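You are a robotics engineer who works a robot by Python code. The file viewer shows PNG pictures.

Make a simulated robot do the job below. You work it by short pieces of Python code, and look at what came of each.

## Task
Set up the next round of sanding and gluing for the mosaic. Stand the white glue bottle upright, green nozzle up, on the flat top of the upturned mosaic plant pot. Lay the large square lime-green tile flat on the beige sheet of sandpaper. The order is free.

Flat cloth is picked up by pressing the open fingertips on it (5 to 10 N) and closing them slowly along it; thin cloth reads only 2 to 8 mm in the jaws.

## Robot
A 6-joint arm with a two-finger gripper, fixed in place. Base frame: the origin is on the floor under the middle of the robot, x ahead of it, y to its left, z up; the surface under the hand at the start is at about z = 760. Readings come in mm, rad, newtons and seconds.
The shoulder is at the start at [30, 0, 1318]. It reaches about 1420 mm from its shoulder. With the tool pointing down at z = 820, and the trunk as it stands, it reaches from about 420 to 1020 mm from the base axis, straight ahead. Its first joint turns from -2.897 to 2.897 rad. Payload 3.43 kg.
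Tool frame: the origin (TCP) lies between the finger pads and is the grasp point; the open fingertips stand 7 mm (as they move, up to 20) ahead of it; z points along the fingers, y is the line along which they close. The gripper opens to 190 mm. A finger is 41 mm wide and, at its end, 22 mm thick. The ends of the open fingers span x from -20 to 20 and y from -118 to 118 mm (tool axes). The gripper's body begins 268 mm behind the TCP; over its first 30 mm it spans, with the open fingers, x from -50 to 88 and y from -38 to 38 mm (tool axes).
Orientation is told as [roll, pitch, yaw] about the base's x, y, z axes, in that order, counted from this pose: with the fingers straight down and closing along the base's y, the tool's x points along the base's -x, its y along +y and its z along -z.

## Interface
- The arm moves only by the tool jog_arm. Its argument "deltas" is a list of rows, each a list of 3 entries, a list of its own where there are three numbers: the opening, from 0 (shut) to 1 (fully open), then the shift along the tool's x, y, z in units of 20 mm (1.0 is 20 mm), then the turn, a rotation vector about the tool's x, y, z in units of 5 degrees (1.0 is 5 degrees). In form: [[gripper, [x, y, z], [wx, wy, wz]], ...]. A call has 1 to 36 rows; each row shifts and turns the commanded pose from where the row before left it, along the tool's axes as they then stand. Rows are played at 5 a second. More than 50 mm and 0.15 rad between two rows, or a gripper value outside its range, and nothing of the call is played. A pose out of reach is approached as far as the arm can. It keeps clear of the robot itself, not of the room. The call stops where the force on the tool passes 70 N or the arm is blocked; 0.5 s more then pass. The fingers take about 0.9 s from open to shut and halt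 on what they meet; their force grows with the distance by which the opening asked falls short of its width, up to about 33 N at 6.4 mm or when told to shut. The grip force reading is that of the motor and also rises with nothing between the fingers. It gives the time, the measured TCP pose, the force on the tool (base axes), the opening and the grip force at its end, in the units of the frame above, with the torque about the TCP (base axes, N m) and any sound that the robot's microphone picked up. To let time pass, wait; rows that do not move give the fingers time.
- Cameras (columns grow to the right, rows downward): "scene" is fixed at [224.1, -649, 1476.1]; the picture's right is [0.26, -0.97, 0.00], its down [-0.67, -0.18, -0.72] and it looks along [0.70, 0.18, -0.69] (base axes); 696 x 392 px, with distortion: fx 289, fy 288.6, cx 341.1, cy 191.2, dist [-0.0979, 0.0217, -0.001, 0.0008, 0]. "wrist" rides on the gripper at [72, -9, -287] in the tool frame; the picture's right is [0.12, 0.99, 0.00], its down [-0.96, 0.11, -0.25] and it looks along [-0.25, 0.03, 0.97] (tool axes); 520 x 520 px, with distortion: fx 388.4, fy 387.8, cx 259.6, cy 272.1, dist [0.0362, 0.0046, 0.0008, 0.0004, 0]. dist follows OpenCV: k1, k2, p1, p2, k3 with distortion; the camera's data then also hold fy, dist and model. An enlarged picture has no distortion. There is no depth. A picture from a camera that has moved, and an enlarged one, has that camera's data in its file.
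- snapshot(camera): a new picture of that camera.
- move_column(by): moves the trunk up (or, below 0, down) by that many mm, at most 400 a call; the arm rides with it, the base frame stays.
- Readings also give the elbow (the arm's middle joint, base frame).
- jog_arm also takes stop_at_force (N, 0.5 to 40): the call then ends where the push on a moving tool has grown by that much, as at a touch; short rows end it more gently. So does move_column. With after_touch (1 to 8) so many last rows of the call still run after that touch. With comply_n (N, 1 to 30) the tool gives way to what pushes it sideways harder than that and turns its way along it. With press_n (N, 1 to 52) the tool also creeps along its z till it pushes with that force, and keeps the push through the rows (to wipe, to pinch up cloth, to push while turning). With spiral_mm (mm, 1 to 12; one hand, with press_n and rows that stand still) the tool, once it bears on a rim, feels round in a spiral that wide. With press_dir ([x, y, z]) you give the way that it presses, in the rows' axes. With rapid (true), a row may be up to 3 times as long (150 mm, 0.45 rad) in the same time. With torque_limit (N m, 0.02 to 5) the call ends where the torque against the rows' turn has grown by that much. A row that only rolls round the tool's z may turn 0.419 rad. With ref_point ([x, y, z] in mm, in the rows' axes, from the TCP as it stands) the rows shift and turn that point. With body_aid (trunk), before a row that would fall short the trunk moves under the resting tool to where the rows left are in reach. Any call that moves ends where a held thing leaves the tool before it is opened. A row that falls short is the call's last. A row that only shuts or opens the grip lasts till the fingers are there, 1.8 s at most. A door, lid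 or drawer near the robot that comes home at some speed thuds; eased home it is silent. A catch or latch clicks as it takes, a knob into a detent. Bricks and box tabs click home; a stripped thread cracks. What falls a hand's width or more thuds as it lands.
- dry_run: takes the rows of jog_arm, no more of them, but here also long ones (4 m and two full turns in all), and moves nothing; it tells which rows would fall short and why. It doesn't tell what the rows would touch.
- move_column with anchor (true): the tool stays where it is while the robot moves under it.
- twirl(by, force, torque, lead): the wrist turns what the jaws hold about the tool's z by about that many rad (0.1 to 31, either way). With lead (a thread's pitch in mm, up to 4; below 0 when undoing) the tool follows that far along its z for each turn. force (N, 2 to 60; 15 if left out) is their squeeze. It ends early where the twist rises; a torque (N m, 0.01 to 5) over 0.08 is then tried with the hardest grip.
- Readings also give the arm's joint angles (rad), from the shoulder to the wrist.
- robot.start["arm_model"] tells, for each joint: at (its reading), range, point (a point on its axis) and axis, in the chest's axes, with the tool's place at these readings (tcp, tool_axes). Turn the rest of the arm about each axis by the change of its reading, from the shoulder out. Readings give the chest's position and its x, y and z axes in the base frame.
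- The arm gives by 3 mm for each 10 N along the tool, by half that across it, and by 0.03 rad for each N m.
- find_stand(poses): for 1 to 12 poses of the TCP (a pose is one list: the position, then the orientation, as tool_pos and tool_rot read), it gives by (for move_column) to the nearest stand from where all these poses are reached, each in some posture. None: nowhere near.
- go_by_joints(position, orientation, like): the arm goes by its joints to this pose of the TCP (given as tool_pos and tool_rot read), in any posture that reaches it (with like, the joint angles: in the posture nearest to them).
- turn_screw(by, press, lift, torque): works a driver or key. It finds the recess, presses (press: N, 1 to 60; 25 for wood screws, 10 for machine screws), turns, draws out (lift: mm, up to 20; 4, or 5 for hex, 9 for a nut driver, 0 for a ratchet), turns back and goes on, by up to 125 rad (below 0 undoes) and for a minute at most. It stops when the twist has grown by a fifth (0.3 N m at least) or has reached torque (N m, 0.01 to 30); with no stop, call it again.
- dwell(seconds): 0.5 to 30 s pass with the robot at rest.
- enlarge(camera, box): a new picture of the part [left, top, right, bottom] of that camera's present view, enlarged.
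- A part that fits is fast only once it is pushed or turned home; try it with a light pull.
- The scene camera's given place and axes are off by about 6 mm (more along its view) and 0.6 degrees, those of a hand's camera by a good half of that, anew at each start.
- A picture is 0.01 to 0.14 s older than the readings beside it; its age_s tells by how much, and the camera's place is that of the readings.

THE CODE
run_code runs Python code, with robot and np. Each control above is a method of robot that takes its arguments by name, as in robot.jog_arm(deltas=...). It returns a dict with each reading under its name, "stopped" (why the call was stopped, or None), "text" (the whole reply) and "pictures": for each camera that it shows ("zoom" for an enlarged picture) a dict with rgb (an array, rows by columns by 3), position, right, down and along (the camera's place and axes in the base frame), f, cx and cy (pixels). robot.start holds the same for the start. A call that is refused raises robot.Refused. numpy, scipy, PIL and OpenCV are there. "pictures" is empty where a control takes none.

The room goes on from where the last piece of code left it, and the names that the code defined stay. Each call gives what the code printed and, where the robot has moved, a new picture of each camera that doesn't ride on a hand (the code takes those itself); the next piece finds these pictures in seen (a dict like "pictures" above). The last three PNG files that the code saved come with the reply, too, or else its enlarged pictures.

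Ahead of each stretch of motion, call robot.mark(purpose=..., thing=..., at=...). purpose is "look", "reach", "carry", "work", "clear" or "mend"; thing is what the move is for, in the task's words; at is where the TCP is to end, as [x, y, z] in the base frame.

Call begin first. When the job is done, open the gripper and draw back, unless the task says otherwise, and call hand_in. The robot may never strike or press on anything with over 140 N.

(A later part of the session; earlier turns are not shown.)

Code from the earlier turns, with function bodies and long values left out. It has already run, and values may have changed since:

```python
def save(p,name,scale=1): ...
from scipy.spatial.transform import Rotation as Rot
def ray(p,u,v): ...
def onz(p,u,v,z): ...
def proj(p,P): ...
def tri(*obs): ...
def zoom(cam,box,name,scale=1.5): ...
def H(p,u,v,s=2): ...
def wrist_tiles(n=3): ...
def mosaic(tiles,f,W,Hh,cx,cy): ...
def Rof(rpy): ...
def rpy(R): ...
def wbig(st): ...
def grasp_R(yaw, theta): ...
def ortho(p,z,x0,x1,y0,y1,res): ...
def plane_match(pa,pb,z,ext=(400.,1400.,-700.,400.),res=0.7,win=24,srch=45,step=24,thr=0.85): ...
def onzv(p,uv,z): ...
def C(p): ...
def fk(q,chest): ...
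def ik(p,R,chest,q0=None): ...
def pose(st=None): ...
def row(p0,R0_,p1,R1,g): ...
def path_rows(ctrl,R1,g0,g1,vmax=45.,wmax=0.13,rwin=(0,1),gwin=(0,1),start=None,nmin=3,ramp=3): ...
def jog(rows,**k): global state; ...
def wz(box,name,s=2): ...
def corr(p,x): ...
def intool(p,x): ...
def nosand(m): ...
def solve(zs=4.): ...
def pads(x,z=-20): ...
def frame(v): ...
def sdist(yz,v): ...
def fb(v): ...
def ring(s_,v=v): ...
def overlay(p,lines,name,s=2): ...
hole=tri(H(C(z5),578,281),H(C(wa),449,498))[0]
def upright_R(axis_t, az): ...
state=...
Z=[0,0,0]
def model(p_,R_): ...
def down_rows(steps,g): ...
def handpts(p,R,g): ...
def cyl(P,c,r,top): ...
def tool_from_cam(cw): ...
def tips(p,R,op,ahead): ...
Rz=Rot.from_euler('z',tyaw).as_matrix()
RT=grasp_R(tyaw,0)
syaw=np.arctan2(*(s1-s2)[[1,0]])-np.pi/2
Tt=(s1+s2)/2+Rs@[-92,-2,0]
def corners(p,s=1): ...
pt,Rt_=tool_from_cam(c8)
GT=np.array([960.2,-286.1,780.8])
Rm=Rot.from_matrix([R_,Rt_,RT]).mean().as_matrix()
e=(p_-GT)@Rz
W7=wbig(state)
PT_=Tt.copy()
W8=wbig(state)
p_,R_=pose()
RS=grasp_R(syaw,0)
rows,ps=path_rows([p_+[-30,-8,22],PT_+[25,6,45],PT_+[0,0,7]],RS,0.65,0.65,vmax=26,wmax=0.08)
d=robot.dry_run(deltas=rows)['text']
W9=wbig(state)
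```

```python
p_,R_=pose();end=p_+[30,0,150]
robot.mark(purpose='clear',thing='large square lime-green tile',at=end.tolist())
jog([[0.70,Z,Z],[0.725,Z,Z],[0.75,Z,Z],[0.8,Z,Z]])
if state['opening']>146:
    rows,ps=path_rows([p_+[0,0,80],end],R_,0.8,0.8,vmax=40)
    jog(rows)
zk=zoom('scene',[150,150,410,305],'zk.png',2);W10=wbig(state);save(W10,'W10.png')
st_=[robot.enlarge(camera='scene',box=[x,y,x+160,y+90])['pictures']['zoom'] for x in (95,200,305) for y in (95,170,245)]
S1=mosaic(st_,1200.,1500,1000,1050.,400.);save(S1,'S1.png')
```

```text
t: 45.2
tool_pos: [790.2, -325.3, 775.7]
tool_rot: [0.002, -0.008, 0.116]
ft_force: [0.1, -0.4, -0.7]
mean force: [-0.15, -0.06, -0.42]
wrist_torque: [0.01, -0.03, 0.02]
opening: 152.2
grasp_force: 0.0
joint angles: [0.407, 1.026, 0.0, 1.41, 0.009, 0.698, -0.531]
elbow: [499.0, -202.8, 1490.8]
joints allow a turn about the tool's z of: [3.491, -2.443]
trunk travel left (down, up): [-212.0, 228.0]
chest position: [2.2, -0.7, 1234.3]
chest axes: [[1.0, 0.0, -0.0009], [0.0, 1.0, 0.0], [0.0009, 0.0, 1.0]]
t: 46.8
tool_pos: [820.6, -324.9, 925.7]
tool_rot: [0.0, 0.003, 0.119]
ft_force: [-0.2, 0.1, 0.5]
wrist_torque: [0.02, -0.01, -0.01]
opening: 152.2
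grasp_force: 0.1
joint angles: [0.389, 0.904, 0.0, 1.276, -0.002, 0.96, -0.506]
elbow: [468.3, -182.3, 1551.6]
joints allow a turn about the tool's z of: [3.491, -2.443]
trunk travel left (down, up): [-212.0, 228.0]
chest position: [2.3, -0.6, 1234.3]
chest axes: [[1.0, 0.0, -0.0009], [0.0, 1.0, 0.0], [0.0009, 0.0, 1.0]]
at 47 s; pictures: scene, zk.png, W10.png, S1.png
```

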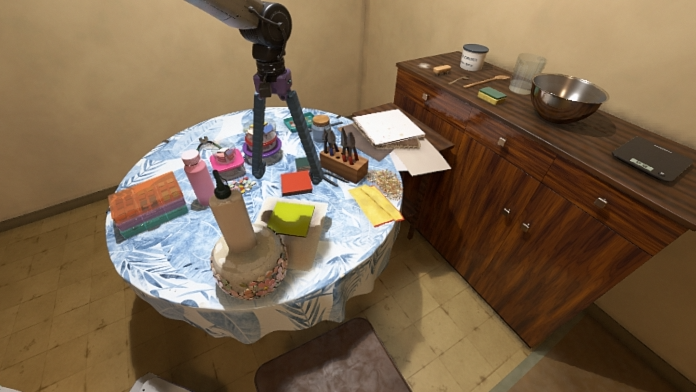

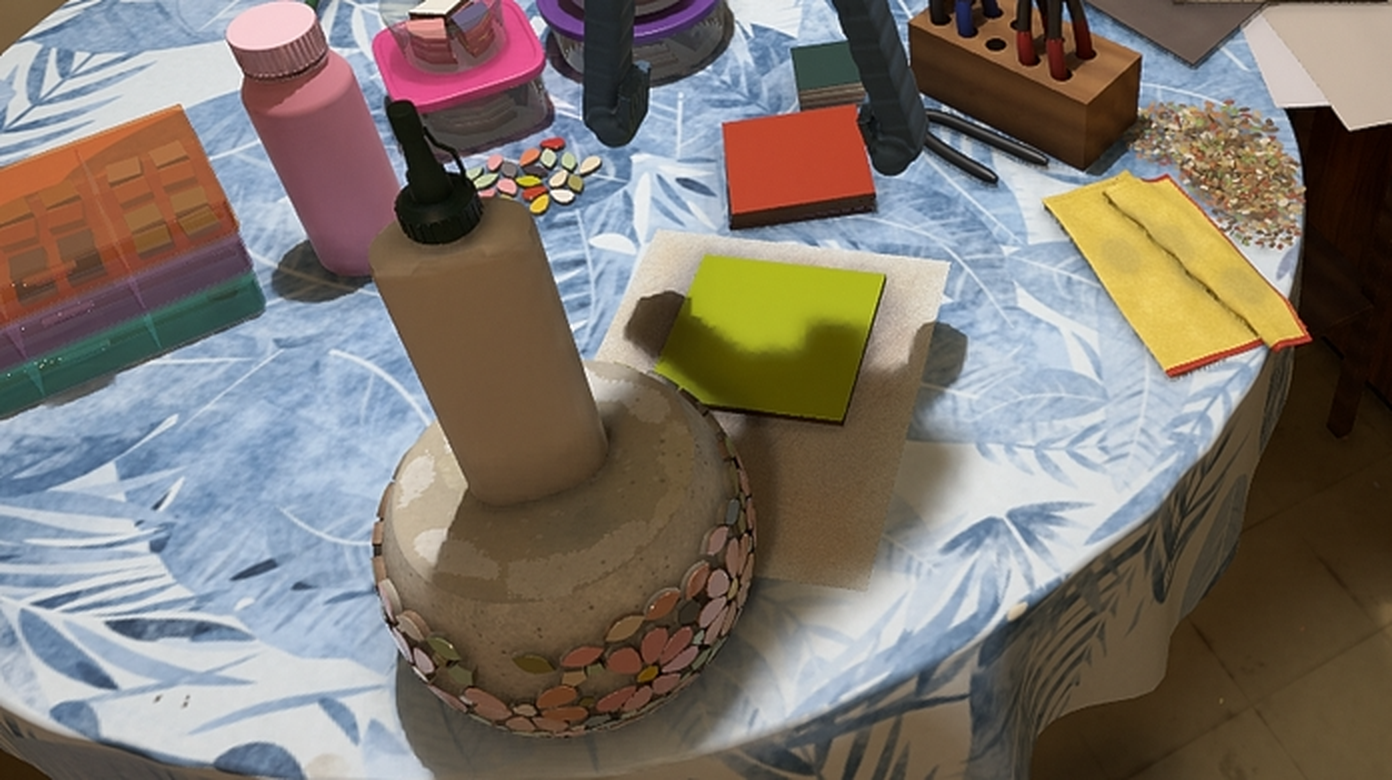

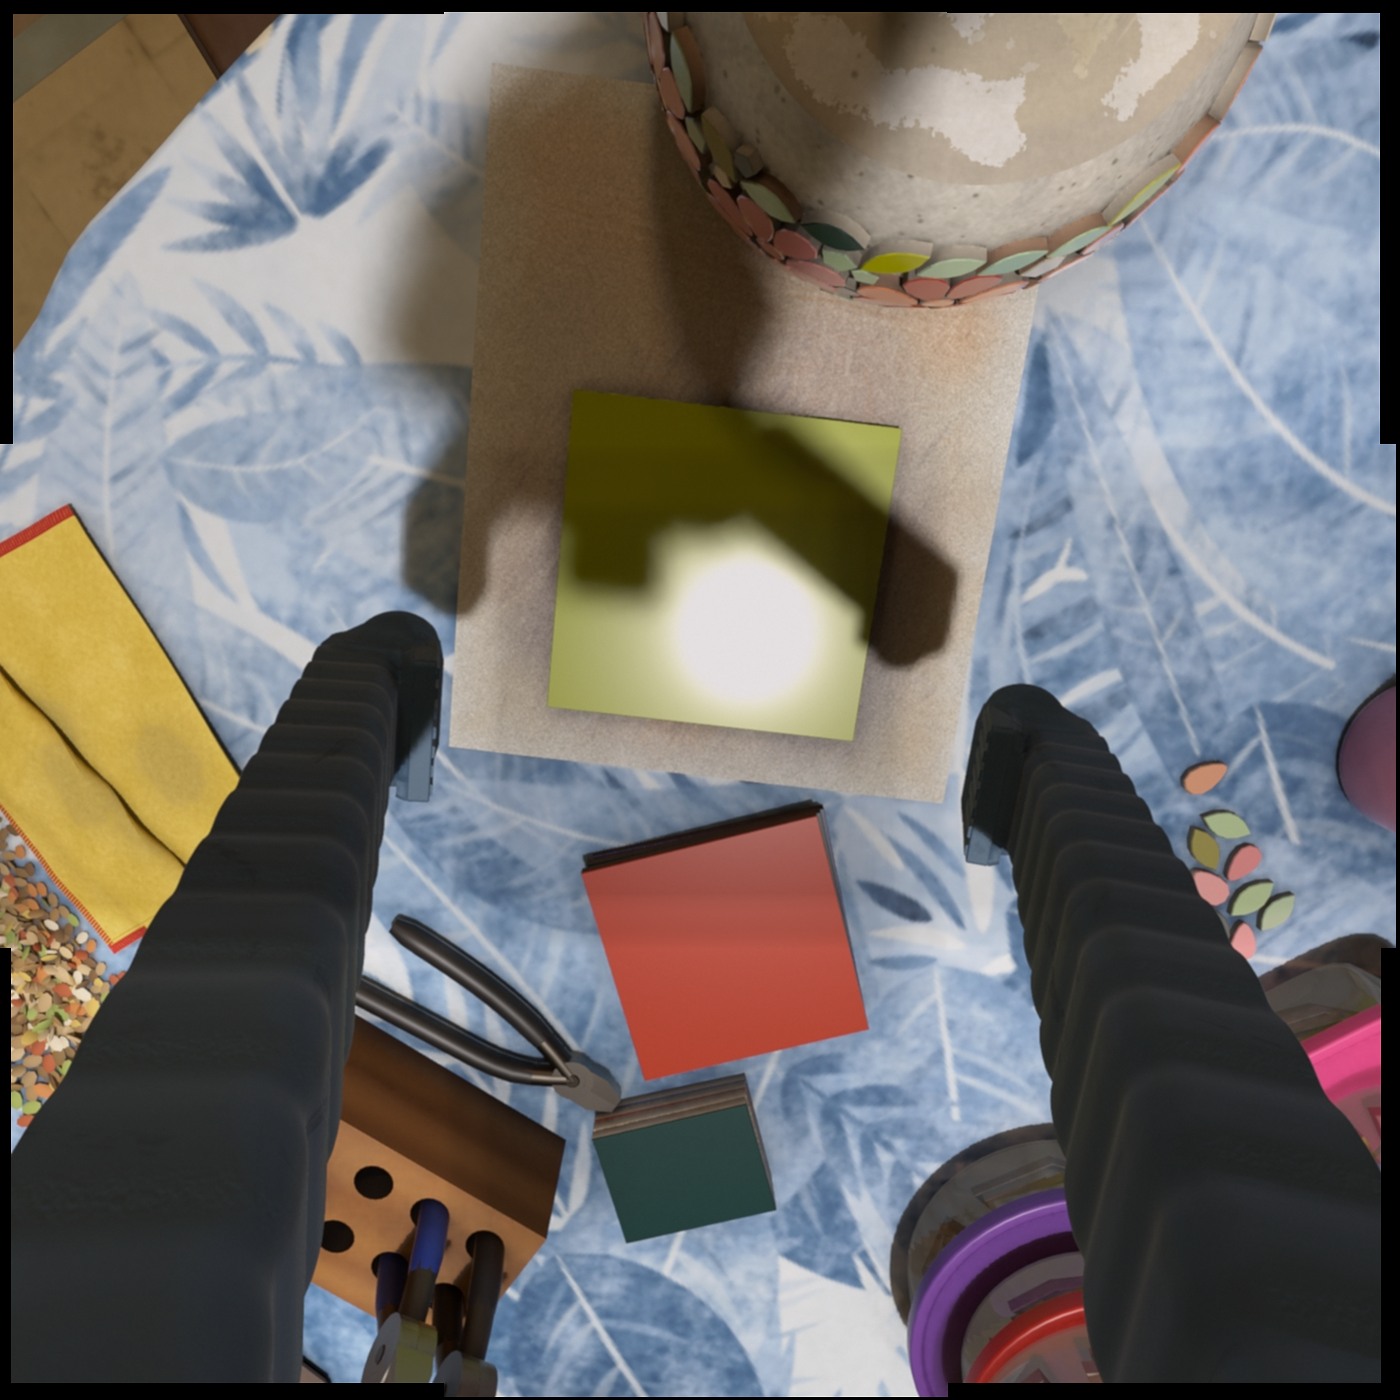

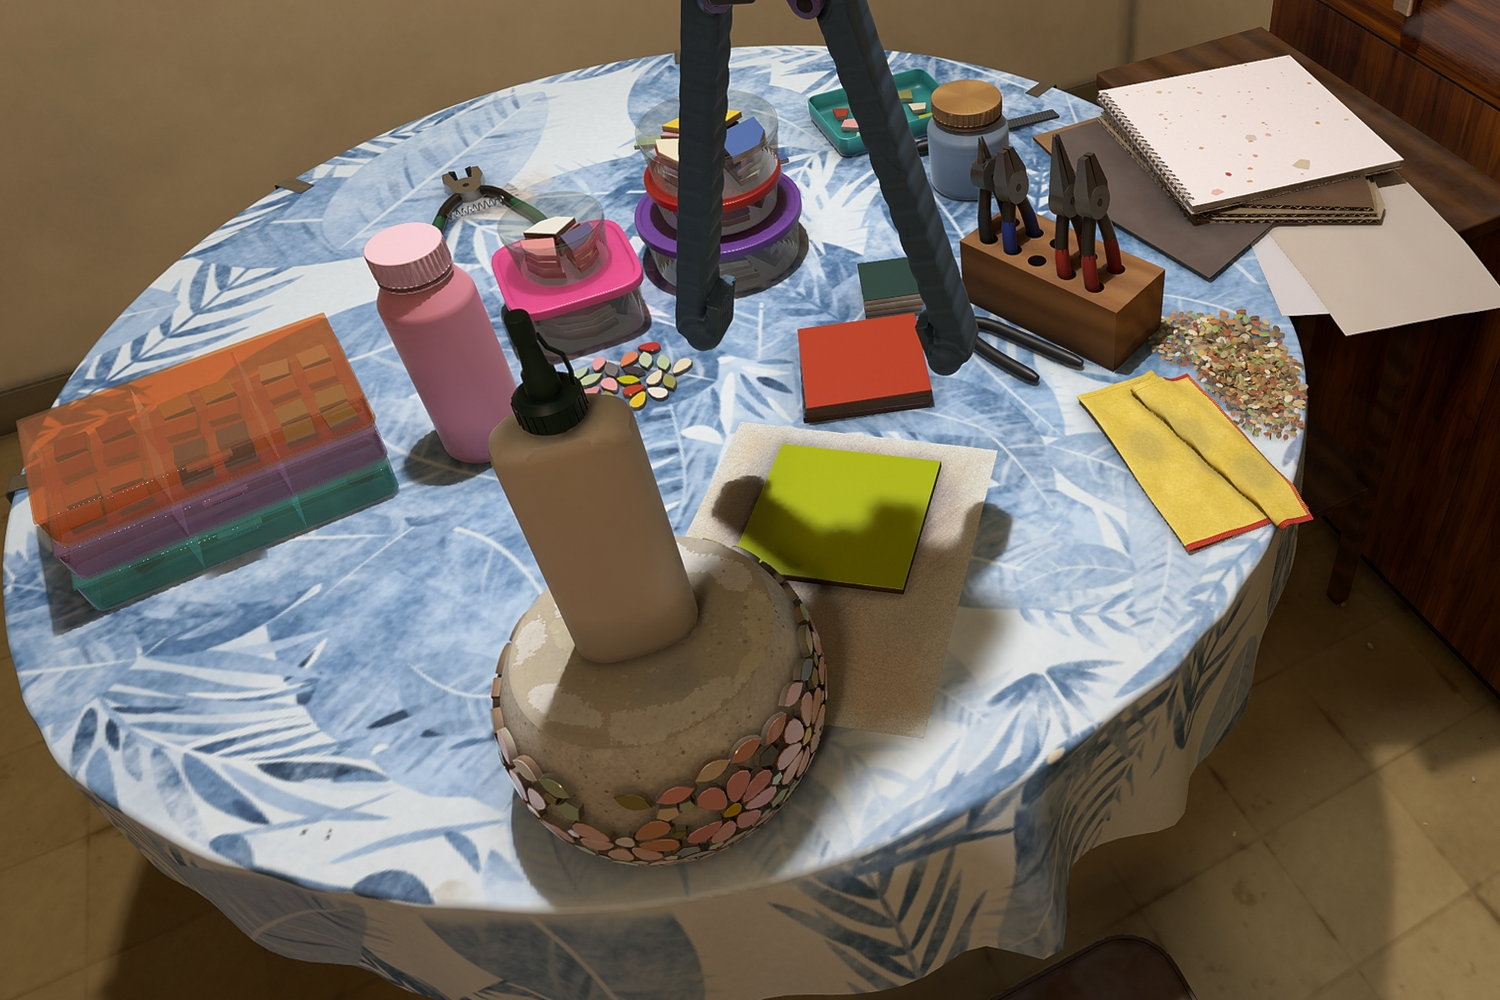

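Request:
hand_in()

```text
Handed in.
```

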